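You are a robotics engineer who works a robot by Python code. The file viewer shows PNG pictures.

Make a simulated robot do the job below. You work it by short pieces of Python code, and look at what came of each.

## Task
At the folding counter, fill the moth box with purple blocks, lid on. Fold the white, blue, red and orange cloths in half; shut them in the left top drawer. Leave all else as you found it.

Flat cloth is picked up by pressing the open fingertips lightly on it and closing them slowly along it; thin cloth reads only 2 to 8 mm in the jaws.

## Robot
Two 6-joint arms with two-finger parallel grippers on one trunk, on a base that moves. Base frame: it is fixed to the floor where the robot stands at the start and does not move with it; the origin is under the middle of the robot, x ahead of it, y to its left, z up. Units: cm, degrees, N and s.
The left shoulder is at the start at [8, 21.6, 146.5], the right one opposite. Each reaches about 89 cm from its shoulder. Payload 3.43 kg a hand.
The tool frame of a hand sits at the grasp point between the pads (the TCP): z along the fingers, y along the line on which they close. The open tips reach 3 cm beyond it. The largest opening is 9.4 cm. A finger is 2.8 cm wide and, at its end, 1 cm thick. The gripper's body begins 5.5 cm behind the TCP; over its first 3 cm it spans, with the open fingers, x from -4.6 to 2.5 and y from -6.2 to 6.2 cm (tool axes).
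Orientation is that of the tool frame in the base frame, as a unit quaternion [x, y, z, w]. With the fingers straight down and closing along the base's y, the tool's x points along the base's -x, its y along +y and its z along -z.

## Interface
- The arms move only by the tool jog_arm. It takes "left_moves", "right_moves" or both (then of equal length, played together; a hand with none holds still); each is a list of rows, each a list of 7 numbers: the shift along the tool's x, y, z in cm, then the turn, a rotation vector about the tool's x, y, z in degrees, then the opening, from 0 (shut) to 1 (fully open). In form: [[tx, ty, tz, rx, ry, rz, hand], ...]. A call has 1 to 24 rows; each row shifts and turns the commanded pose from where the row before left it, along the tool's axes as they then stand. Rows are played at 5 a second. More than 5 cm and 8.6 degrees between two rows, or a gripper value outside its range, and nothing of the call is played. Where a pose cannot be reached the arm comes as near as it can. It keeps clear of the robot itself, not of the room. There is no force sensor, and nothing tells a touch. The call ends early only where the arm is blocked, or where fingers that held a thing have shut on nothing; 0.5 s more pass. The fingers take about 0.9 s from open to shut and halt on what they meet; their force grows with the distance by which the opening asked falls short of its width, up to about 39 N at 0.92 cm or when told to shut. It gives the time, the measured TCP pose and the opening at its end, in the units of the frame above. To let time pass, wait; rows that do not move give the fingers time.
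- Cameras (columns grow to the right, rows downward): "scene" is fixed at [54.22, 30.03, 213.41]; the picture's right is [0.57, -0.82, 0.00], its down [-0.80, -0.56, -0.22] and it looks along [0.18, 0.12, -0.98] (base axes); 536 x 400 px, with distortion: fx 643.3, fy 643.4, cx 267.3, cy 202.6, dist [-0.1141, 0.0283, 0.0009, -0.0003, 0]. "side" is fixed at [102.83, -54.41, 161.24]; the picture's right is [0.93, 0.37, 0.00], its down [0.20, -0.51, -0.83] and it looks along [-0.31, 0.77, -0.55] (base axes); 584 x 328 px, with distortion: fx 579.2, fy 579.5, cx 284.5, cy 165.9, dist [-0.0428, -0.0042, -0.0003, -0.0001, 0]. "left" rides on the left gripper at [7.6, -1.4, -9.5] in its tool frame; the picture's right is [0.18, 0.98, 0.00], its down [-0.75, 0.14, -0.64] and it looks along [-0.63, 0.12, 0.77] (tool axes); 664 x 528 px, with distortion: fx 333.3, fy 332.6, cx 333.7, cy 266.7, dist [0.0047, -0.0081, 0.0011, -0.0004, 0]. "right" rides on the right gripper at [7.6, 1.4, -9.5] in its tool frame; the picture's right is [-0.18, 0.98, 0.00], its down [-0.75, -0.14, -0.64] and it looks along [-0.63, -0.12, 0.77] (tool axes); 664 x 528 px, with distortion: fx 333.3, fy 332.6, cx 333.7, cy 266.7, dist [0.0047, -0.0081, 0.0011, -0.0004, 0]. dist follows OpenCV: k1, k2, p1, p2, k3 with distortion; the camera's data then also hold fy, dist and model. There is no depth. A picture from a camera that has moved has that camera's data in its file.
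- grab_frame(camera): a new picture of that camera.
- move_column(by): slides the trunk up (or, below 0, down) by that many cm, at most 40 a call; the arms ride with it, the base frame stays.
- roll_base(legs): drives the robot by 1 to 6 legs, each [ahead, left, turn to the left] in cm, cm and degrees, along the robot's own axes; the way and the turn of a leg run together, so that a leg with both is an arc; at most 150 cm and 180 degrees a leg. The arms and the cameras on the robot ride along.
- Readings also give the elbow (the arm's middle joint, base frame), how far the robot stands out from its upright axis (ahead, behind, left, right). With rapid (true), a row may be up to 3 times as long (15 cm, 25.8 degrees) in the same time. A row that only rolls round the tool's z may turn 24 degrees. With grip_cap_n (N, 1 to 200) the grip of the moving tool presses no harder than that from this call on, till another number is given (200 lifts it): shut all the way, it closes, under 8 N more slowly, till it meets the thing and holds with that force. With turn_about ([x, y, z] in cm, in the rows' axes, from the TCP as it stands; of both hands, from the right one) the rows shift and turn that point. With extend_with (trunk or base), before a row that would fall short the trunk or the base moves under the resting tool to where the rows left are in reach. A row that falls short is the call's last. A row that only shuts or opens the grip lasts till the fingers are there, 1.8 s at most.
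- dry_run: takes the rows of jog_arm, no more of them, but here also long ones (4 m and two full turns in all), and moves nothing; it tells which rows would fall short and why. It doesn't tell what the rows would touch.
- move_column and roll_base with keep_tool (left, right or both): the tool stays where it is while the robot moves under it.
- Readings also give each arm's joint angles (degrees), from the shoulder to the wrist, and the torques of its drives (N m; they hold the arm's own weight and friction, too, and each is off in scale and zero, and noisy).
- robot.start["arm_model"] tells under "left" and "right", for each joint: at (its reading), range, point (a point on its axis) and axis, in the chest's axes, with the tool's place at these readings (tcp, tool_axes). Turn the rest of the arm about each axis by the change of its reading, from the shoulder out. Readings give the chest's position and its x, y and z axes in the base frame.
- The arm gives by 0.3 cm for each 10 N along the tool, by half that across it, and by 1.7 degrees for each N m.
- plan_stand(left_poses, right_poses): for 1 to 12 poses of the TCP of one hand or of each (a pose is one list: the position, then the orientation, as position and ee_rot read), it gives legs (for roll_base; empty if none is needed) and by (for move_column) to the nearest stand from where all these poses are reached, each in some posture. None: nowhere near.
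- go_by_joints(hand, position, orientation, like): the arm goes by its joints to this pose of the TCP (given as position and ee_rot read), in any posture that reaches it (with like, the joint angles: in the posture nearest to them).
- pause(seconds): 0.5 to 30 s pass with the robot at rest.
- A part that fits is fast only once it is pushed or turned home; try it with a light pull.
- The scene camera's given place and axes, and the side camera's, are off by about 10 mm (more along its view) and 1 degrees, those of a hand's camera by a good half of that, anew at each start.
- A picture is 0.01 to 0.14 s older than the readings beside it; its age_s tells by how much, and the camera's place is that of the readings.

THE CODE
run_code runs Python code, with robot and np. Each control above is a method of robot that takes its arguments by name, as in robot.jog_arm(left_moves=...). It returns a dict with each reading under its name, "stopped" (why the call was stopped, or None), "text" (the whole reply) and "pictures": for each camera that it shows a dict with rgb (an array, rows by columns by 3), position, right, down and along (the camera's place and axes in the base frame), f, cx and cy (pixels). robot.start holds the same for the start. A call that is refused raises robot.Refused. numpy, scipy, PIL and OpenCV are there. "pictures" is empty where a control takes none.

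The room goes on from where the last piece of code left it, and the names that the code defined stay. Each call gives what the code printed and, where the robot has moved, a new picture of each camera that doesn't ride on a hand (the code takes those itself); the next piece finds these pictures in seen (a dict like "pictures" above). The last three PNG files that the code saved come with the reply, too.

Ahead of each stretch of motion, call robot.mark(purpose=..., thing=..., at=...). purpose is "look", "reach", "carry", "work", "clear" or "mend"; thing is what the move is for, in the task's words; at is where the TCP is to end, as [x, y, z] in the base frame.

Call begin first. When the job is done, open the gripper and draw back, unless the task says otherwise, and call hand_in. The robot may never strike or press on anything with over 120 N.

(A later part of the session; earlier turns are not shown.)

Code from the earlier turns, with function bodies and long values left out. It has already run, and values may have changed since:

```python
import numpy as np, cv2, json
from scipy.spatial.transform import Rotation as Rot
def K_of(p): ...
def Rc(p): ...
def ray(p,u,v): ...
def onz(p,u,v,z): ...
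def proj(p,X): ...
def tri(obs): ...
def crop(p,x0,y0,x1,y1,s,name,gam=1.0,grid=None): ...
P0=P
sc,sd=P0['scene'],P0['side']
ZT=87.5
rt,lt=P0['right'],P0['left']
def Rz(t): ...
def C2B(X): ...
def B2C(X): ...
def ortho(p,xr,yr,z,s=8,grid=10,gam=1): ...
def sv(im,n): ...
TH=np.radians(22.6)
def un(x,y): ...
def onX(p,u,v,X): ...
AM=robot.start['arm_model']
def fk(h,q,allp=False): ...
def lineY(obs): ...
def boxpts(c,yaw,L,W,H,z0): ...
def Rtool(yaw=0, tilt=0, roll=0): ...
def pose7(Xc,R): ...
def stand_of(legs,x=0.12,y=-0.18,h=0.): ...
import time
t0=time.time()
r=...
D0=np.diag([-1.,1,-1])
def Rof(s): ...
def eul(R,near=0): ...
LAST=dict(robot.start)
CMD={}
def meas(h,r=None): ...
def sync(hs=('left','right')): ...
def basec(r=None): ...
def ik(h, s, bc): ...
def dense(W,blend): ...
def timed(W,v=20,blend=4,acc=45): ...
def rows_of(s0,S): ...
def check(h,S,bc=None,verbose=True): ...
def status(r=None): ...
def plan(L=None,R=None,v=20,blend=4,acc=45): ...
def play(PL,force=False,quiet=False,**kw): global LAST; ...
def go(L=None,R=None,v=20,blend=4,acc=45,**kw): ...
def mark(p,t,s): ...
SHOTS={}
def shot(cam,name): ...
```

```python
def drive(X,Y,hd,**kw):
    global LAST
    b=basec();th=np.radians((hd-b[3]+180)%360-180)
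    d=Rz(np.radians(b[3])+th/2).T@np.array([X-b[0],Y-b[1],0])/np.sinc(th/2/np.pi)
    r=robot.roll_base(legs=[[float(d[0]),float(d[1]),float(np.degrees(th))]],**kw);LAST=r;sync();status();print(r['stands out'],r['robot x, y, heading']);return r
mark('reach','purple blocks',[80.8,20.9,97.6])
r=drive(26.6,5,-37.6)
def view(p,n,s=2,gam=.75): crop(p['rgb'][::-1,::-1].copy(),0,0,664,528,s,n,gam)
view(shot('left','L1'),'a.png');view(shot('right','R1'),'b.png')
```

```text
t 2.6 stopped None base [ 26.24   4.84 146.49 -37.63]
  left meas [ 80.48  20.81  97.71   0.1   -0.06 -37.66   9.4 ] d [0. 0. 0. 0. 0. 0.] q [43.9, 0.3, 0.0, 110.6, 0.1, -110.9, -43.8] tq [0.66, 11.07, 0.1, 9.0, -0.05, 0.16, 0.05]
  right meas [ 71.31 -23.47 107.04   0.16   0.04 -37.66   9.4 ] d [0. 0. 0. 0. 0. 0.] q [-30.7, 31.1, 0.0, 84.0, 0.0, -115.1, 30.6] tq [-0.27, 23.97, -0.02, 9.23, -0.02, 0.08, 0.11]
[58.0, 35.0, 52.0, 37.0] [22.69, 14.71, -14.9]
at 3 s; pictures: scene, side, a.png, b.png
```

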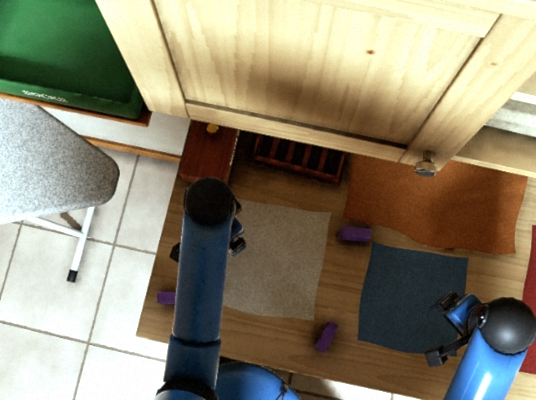

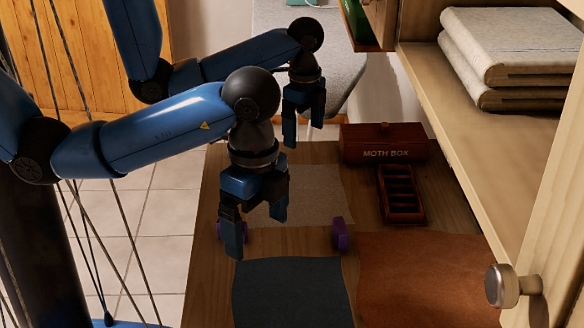

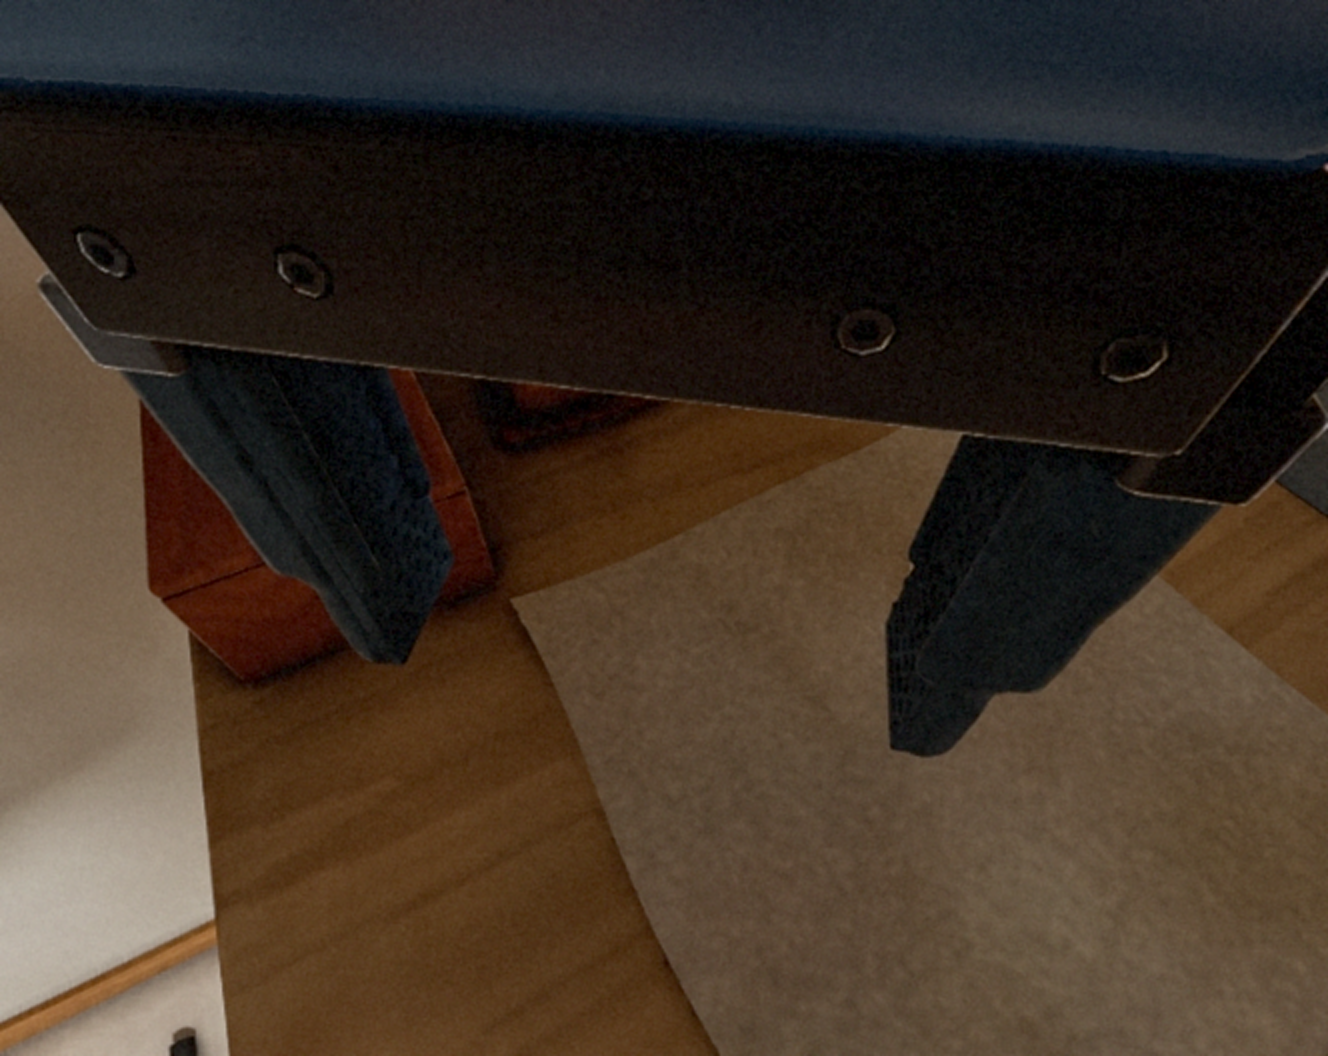

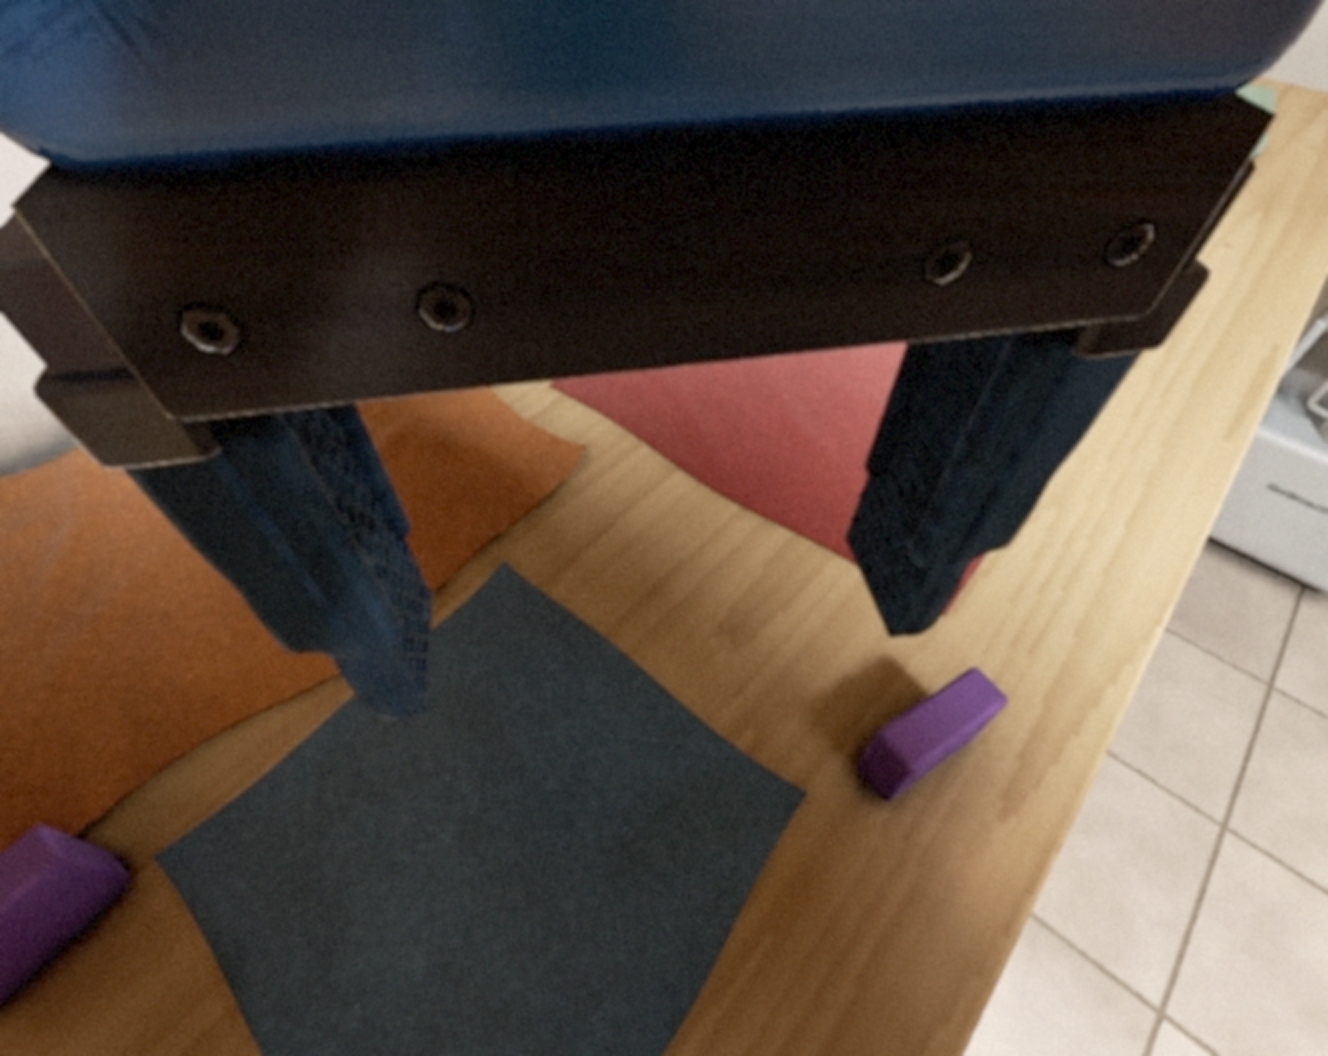

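```python
def lean(az,ln,spin):
    R=Rz(TH+np.radians(az))@Rot.from_euler('y',-ln,degrees=True).as_matrix()@Rz(np.radians(spin-az))@D0
    return eul(R,spin)
s=np.r_[56,-53,120,lean(-45,28,-45),9.4];print(s)
PL=plan(R=[s],v=22);check('right',PL['right'])
mark('look','purple blocks',s)
play(PL)
view(shot('right','R2'),'a.png')
sv(ortho(SHOTS['R2'],(50,125),(-160,0),ZT,9,gam=.8),'b.png')
```

```text
[ 56.   -53.   120.    20.61 -19.39 -41.44   9.4 ]
right n 11 min [ -30.   24.    0.   85.   -5. -119.    0.   42.  115.] max [   7.   31.    0.  116.   -0. -114.   30.   55.  117.] BAD [(0, 'j5 -115'), (1, 'j5 -117'), (2, 'j5 -118'), (3, 'j5 -118'), (4, 'j5 -119'), (5, 'j5 -118')]
right n 11 min [ -30.   24.    0.   85.   -5. -119.    0.   42.  115.] max [   7.   31.    0.  116.   -0. -114.   30.   55.  117.] BAD [(0, 'j5 -115'), (1, 'j5 -117'), (2, 'j5 -118'), (3, 'j5 -118'), (4, 'j5 -119'), (5, 'j5 -118')]
Traceback (most recent call last):
  File "code10", line 8, in <module>
    play(PL)
    ~~~~^^^^
  File "code8", line 90, in play
    if check(h,S,verbose=False) and not force: check(h,S);raise RuntimeError('check failed')
                                                          ^^^^^^^^^^^^^^^^^^^^^^^^^^^^^^^^^^
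RuntimeError: check failed
at 3 s; pictures: none, as the robot has not moved
```

```python
s=np.r_[57,-54,118,lean(-45,30,-45),9.4]
m=CMD['right']+(s-CMD['right'])*.4;m[2]=108.5;m[3:6]=CMD['right'][3:6]+(s-CMD['right'])[3:6]*.5
PL=plan(R=[m,s],v=22,blend=12);b=check('right',PL['right'])
if all(i<=1 for i,_ in b):
    mark('look','purple blocks',s)
    play(PL,force=True)
    view(shot('right','R2'),'a.png')
    sv(ortho(SHOTS['R2'],(50,125),(-160,0),ZT,9,gam=.8),'b.png')
```

```text
right n 11 min [ -30.   20.    0.   85.   -6. -115.    0.   44.  114.] max [   7.   30.    0.  113.   -0. -107.   30.   55.  117.] BAD [(0, 'j5 -115'), (1, 'j5 -115')]
t 5.5 stopped None base [ 26.58   4.86 146.49 -37.62]
  left meas [ 80.72  20.83  97.6   -0.06  -0.1  -37.66   9.4 ] d [ 0.25  0.02 -0.11 -0.16 -0.04 -0.  ] q [43.9, 0.3, 0.0, 110.6, 0.1, -110.9, -43.8] tq [0.79, 11.2, 0.01, 8.75, -0.07, -0.03, 0.06]
  right meas [ 57.31 -53.98 117.99  22.05 -20.72 -40.95   9.4 ] d [ 0.31  0.02 -0.01 -0.15 -0.02 -0.06] q [6.7, 24.1, 0.0, 113.3, -0.5, -107.4, 0.5] tq [-0.6, 20.46, 0.02, 8.05, -0.1, 0.53, 0.01]
at 6 s; pictures: scene, side, a.png, b.png
```

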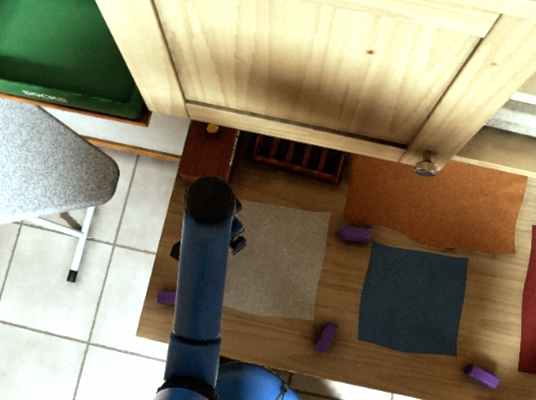

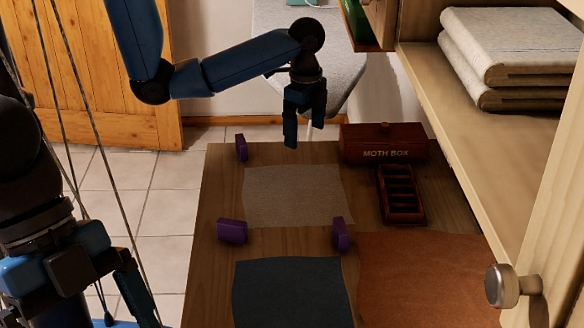

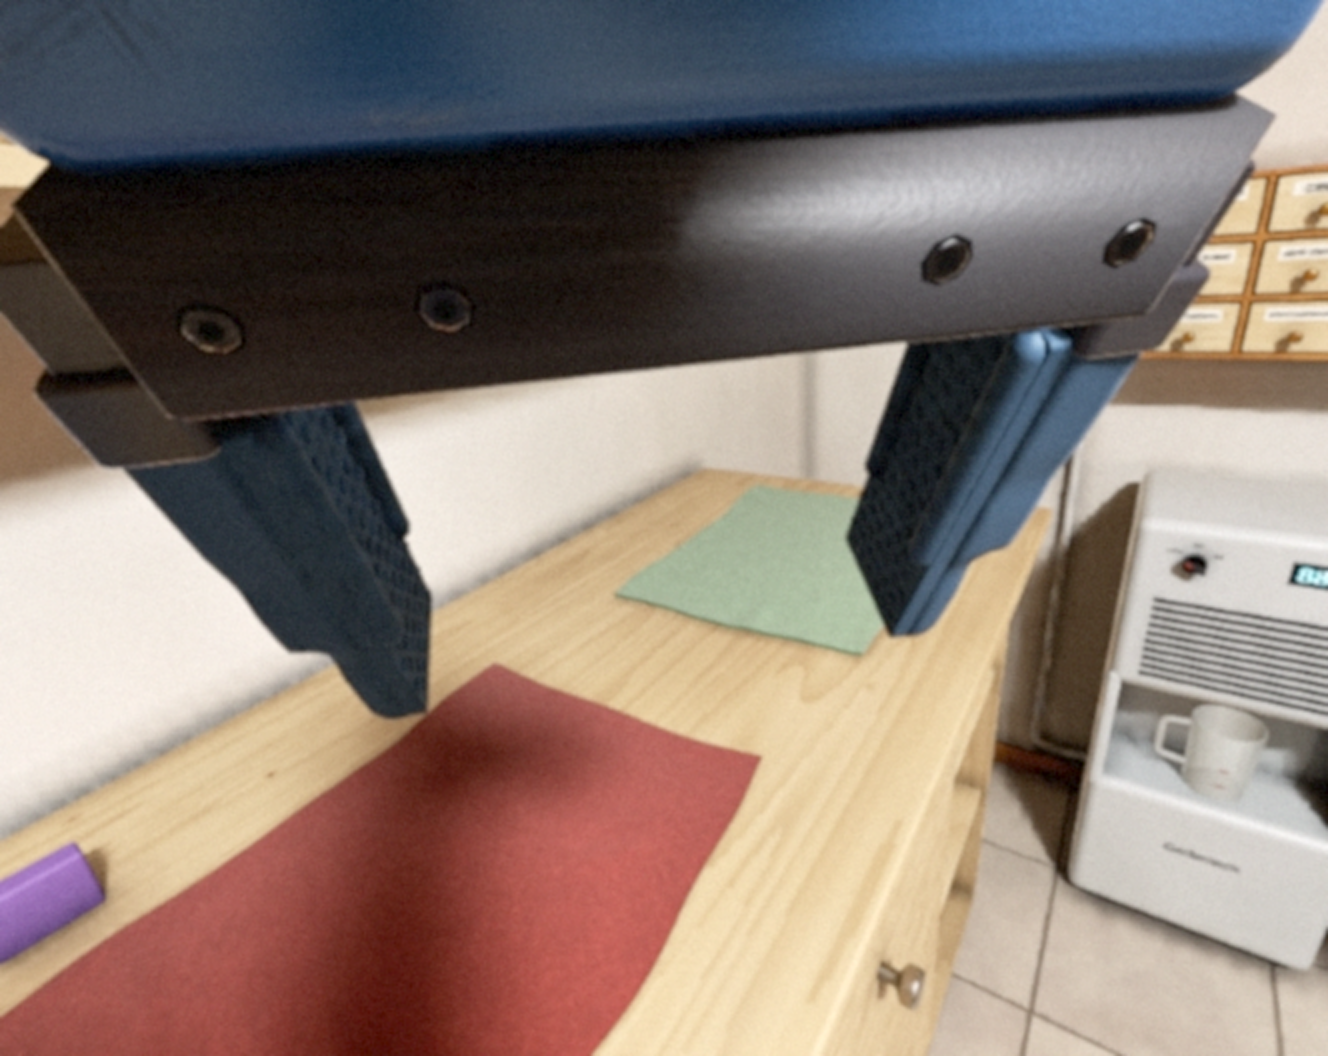

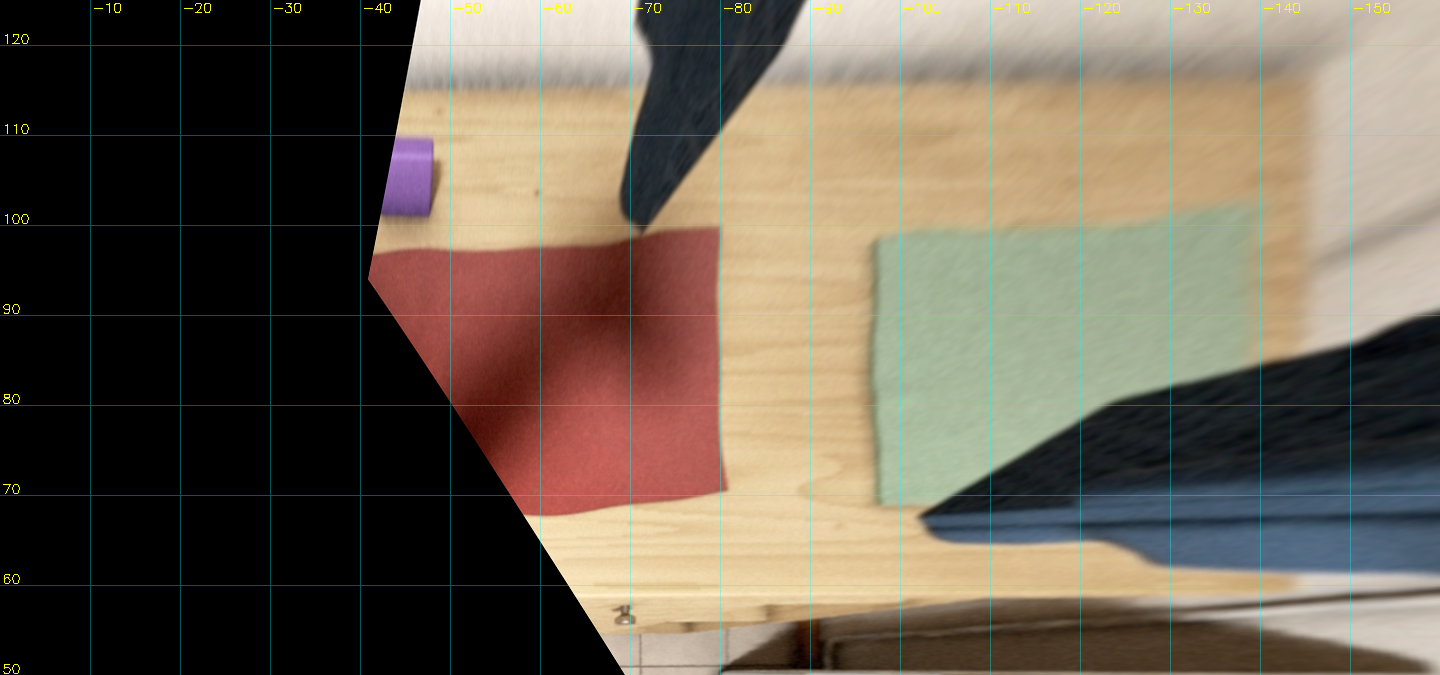

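```python
r=robot.grab_frame(camera='left');print(r.keys());LAST=r;sync();status()
shot('left','L1');shot('scene','sc1');shot('side','sd1')
def toolpts(p,pts): return np.array(pts,float)@Rot.from_quat(p['quat']).as_matrix().T+p['tcp']
def marks(p,pts,box,s,gam=.6,col=(0,255,0)):
    x0,y0,x1,y1=box;im=p['rgb'][y0:y1,x0:x1];im=(255*(im/255.)**gam).astype(np.uint8);im=cv2.resize(im,None,fx=s,fy=s,interpolation=cv2.INTER_CUBIC)
    for u,v in (proj(p,pts) if len(pts) else []): cv2.circle(im,(int((u-x0+.5)*s),int((v-y0+.5)*s)),3,col,-1)
    for x in range((x0//10+1)*10,x1,10):
        X=int((x-x0+.5)*s); cv2.line(im,(X,0),(X,8),(255,255,0),1); cv2.putText(im,str(x),(X-12,20),0,.4,(255,255,0),1)
    for y in range((y0//10+1)*10,y1,10):
        Y=int((y-y0+.5)*s); cv2.line(im,(0,Y),(8,Y),(255,255,0),1); cv2.putText(im,str(y),(10,Y+4),0,.4,(255,255,0),1)
    return im
tips=[[x,y*(4.7+k),3] for x in (1.4,-1.4) for y in (1,-1) for k in (0,1)]
p=SHOTS['left0'];print(proj(p,toolpts(p,tips)))
sv(np.hstack([marks(p,toolpts(p,tips),(160,135,250,260),8,.45),marks(p,toolpts(p,tips),(420,175,510,300),8,.45)]),'a.png')
p=SHOTS['R2'];print(proj(p,toolpts(p,tips)))
sv(np.hstack([marks(p,toolpts(p,tips),(170,190,260,315),8),marks(p,toolpts(p,tips),(430,150,520,275),8)]),'b.png')
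A=np.vstack([toolpts(SHOTS['left0'],tips),toolpts(SHOTS['right0'],tips)])
sv(np.hstack([marks(sd,A,(80,160,170,250),8),marks(sd,A,(120,70,210,160),8)]),'c.png')
```

```text
dict_keys(['stopped', 'text', 'taken', 'pictures'])
Traceback (most recent call last):
  File "code12", line 2, in <module>
    r=robot.grab_frame(camera='left');print(r.keys());LAST=r;sync();status()
                                                             ~~~~^^
  File "code8", line 13, in sync
    m=meas(h)
  File "code8", line 10, in meas
    return np.r_[B2C(r[h+'_position']),eul(Rot.from_quat(r[h+'_ee_rot']).as_matrix(),near),r[h+'_grip_width']]
                     ~^^^^^^^^^^^^^^^
KeyError: 'left_position'
at 6 s; pictures: none, as the robot has not moved
```

```python
print(r['text'],r['taken'])
LAST={'chest position':C2B([26.58,4.86,146.49]),'chest axes':[Rz(TH+np.radians(-37.62))[:,0]]}
HE={}
for h in ('left','right'):
    p=P0[h];Rt=Rof(np.r_[0,0,0,eul(Rot.from_quat(p['quat']).as_matrix())])
    tp,tR=fk(h,AM[h]['at']);Rt=np.array(robot.start['chest axes']).T@tR
    HE[h]=(Rt.T@(p['position']-p['tcp']),Rt.T@Rc(p).T);print(h,HE[h][0],HE[h][1].T.round(4).tolist())
def settool(p):
    t,R=HE[p['cam']];Rt=Rc(p).T@R.T;p['quat']=Rot.from_matrix(Rt).as_quat();p['tcp']=p['position']-Rt@t
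def shot(cam,name):
    p=robot.grab_frame(camera=cam)['pictures'][cam];p['cam']=cam
    if cam in CMD: settool(p)
    SHOTS[name]=p;return p
def stateof(p): return np.r_[B2C(p['tcp']),eul(Rot.from_quat(p['quat']).as_matrix(),CMD[p['cam']][5])]
def resync():
    for h in ('left','right'): CMD[h][:6]=stateof(shot(h,'tmp'))
for n,p in SHOTS.items():
    if p['cam'] in CMD: settool(p);print(n,stateof(p))
resync();print(CMD)
shot('left','L1');shot('scene','sc1');shot('side','sd1')
def toolpts(p,pts): return np.array(pts,float)@Rot.from_quat(p['quat']).as_matrix().T+p['tcp']
def marks(p,pts,box,s,gam=.6,col=(0,255,0),tick=10):
    x0,y0,x1,y1=box;im=p['rgb'][y0:y1,x0:x1];im=(255*(im/255.)**gam).astype(np.uint8);im=cv2.resize(im,None,fx=s,fy=s,interpolation=cv2.INTER_CUBIC)
    for u,v in (proj(p,pts) if len(pts) else []): cv2.circle(im,(int((u-x0+.5)*s),int((v-y0+.5)*s)),3,col,-1)
    for x in range((x0//tick+1)*tick,x1,tick):
        X=int((x-x0+.5)*s); cv2.line(im,(X,0),(X,8),(255,255,0),1); cv2.putText(im,str(x),(X-12,20),0,.4,(255,255,0),1)
    for y in range((y0//tick+1)*tick,y1,tick):
        Y=int((y-y0+.5)*s); cv2.line(im,(0,Y),(8,Y),(255,255,0),1); cv2.putText(im,str(y),(10,Y+4),0,.4,(255,255,0),1)
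    return im
tips=[[x,y*(4.7+k),3] for x in (1.4,-1.4) for y in (1,-1) for k in (0,1)]
p=SHOTS['left0'];print(proj(p,toolpts(p,tips)))
sv(np.hstack([marks(p,toolpts(p,tips),(160,135,250,260),8,.45),marks(p,toolpts(p,tips),(420,175,510,300),8,.45)]),'a.png')
p=SHOTS['R2'];print(proj(p,toolpts(p,tips)))
sv(np.hstack([marks(p,toolpts(p,tips),(170,190,260,315),8),marks(p,toolpts(p,tips),(430,150,520,275),8)]),'b.png')
A=np.vstack([toolpts(SHOTS['left0'],tips),toolpts(SHOTS['right0'],tips)])
sv(np.hstack([marks(sd,A,(80,160,170,250),8),marks(sd,A,(120,70,210,160),8)]),'c.png')
```

```text
taken 
left [ 7.64 -1.54 -9.44] [[0.1844, 0.9829, -0.0005], [-0.7534, 0.141, -0.6422], [-0.6312, 0.1188, 0.7665]]
right [ 7.65  1.41 -9.56] [[-0.1838, 0.983, -0.0005], [-0.7534, -0.1412, -0.6422], [-0.6313, -0.1177, 0.7665]]
left0 [ 48.19  29.45  97.6   -0.01  -0.07 -22.55]
right0 [ 50.79 -15.66 106.97   0.04  -0.01 -22.58]
L1 [ 80.51  20.79  97.71   0.08  -0.05 -37.59]
R1 [ 71.31 -23.46 107.03   0.16  -0.   -37.62]
R2 [ 57.3  -54.   118.01  22.09 -20.74 -41.  ]
{'left': array([ 80.76,  20.8 ,  97.59,  -0.03,  -0.06, -37.59,   9.4 ]), 'right': array([ 57.3 , -54.  , 118.01,  22.09, -20.74, -41.  ,   9.4 ])}
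[[450.26 210.36]
 [472.14 214.12]
 [225.07 171.88]
 [198.8  167.41]
 [426.63 260.47]
 [446.29 263.44]
 [226.39 230.34]
 [203.27 226.88]]
[[444.21 170.5 ]
 [470.25 166.07]
 [220.15 208.78]
 [198.3  212.52]
 [442.64 228.76]
 [465.59 225.31]
 [243.33 258.84]
 [223.7  261.82]]
at 6 s; pictures: a.png, b.png, c.png
```

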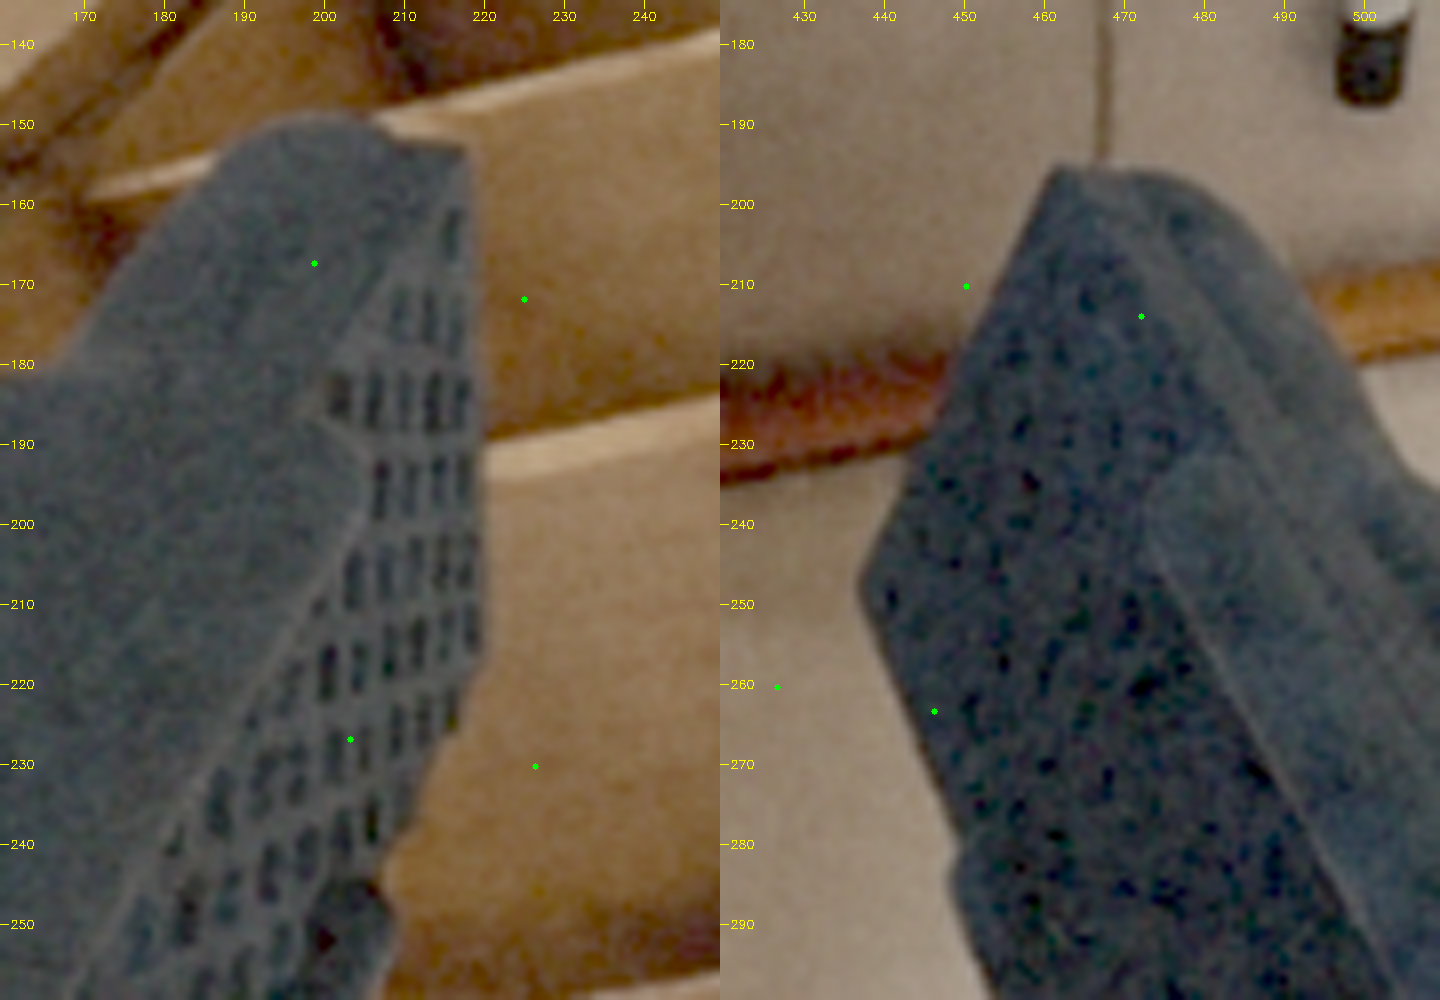

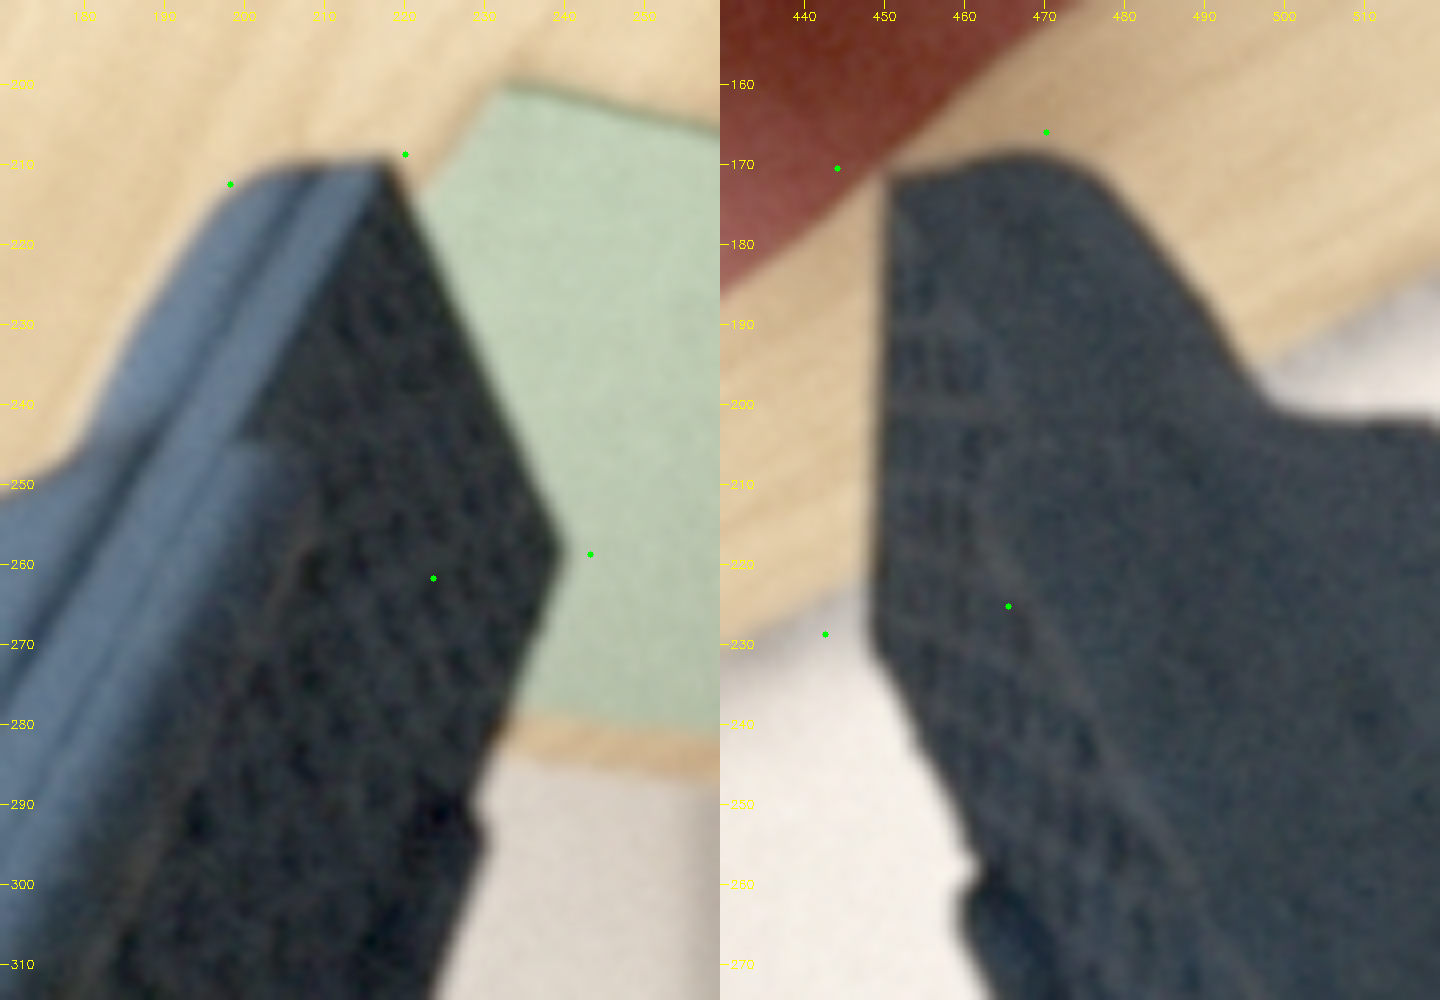

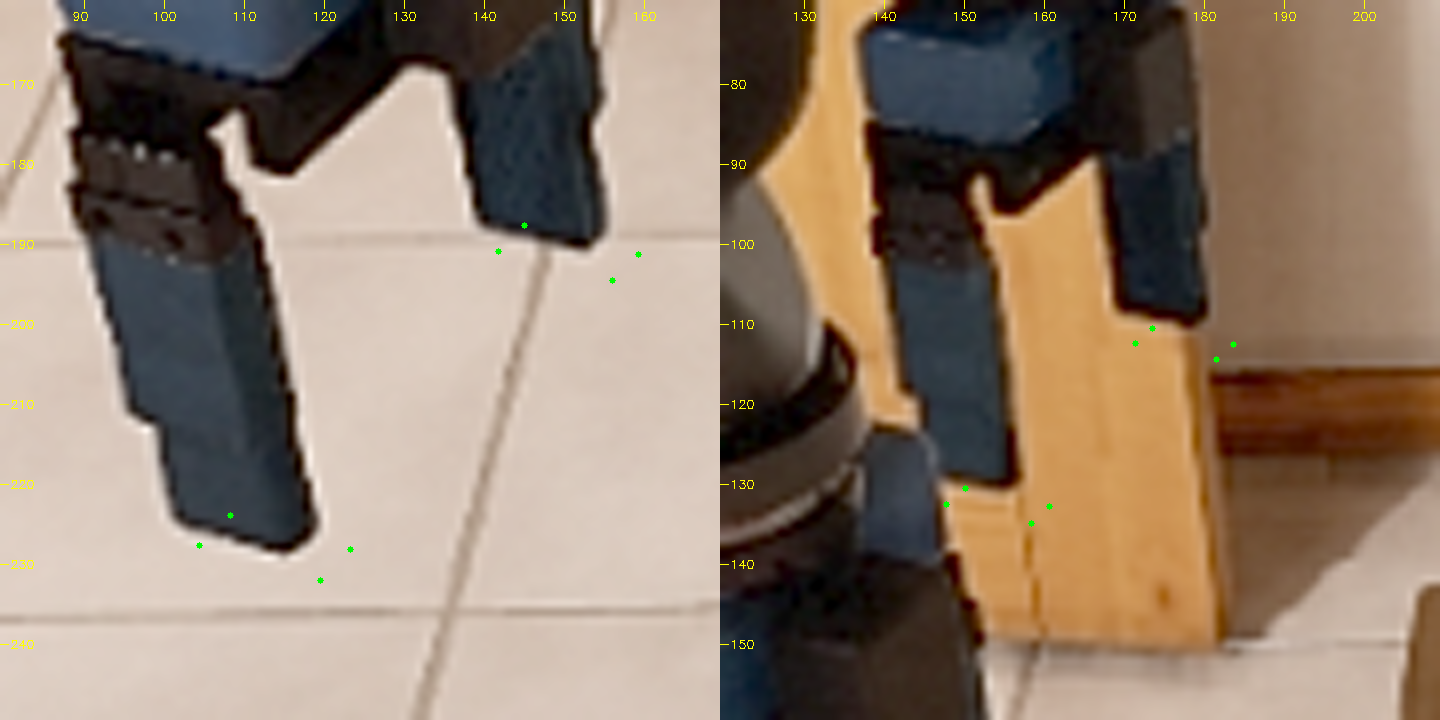

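```python
s=np.array([86,-5.2,98.5,0,0,10,9.4])
LAST.update({})
mark('reach','purple block',[86,-5.2,93])
go(L=[s],v=22)
view(shot('left','L2'),'a.png',gam=.6);shot('scene','sc2');shot('side','sd2')
```

```text
t 8.2 stopped None base [ 26.59   4.84 146.49 -37.62]
  left meas [85.96 -5.2  98.52 -0.1   0.13 10.03  9.4 ] d [-0.04 -0.    0.02 -0.1   0.13  0.03] q [8.5, 17.3, 0.0, 90.2, 0.0, -107.7, 39.2] tq [0.74, 18.22, -0.08, 8.93, -0.04, -0.01, 0.02]
  right meas [ 57.26 -53.95 118.    22.05 -20.72 -40.95   9.4 ] d [-0.03  0.05 -0.01 -0.04  0.02  0.05] q [6.7, 24.0, 0.0, 113.4, -0.5, -107.5, 0.5] tq [0.71, 20.97, 0.09, 7.59, 0.05, 0.49, -0.02]
at 8 s; pictures: scene, side, a.png
```

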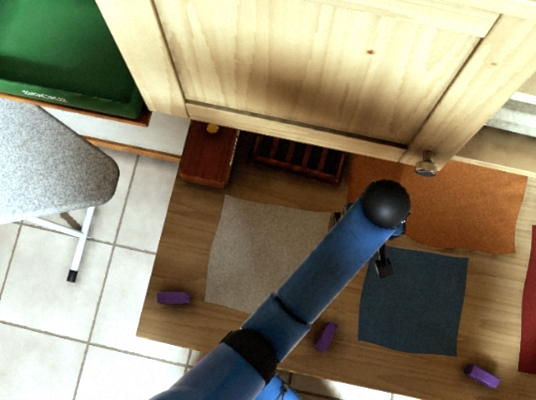

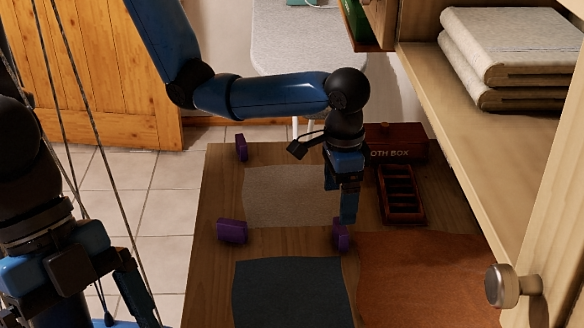

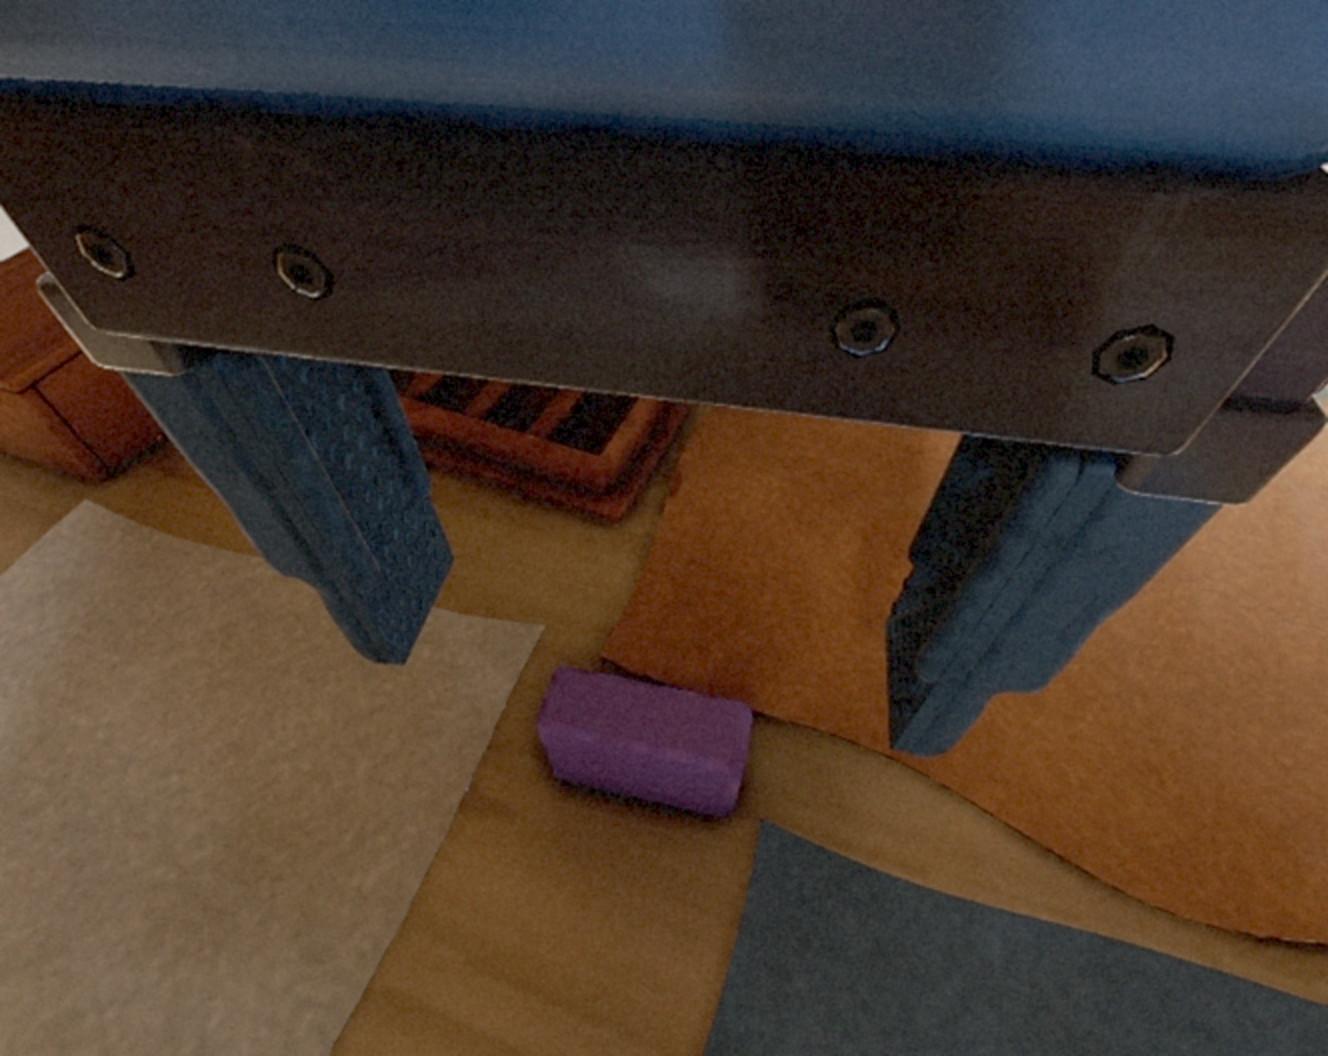

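```python
OBS={}
def add(sn,**kw):
    for k,uv in kw.items(): OBS[(sn,k)]=np.array(uv,float)
add('scene0',wBL=(225.2,194.6),wBR=(330.8,211.8),wFL=(204.5,301),wFR=(313.3,319.8),bBL=(372.3,241.3),bFL=(357.8,339.3),bFR=(456.5,356),bBR=(467.8,257.5),oFL=(343.3,217),oFR=(515,253),rFL=(518.5,371),rBL=(532,225),boxFL=(246,160),boxFR=(339.5,185.5))
add('side0',wBL=(338,163.3),wBR=(354.5,222.9),wFL=(244,167.8),bBL=(340.3,255.8),bFL=(235.3,261.3),oFL=(354.3,231),boxFL=(373,168),boxFR=(382.5,224),lidFR=(342.5,162.5))
add('L1',wBL=un(511,598),lidFR=un(497,585))
add('L2',wBL=un(86,500),wBR=un(545,626),oFL=un(601,657),bBL=un(760,820),lidFR=un(108,480))
add('right0',bFR=un(695,468),rFL=un(849,398),wFR=un(197,693),gFL=un(1255,187))
add('R1',bBR=un(505,562),bFR=un(806,795),bBL=un(155,857),oFR=un(587,447),rBL=un(551,386))
add('R2',rBR=un(495,663),rFR=un(761,757),gFL=un(862,655))
def sheet(keys,name,h=10,s=10,cols=7,src=None):
    src=src or OBS;ims=[]
    for k in keys:
        p=SHOTS[k[0]];u,v=src[k];n=2*h*s
        M=np.array([[1/s,0,u-h+.5/s],[0,1/s,v-h+.5/s]])
        im=cv2.warpAffine(p['rgb'],M,(n,n),flags=cv2.INTER_CUBIC|cv2.WARP_INVERSE_MAP).astype(float)
        lo,hi=np.percentile(im,1),np.percentile(im,99.5);im=np.clip((im-lo*.7)/(hi-lo*.7),0,1)**.8*255;im=im.astype(np.uint8)
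        cv2.circle(im,(n//2,n//2),2,(0,255,0),-1);cv2.putText(im,k[0]+' '+k[1],(3,12),0,.45,(255,255,0),1);cv2.rectangle(im,(0,0),(n-1,n-1),(0,0,0),1);ims.append(im)
    while len(ims)%cols: ims.append(np.zeros_like(ims[0]))
    sv(np.vstack([np.hstack(ims[i:i+cols]) for i in range(0,len(ims),cols)]),name)
sheet(list(OBS),'a.png')
A=toolpts(SHOTS['L2'],tips);sv(np.hstack([marks(SHOTS['sd2'],A,(310,165,370,240),12,.5),marks(SHOTS['sd1'],toolpts(SHOTS['L1'],tips),(272,95,332,170),12,.5)]),'b.png')
```

```text
at 8 s; pictures: a.png, b.png
```

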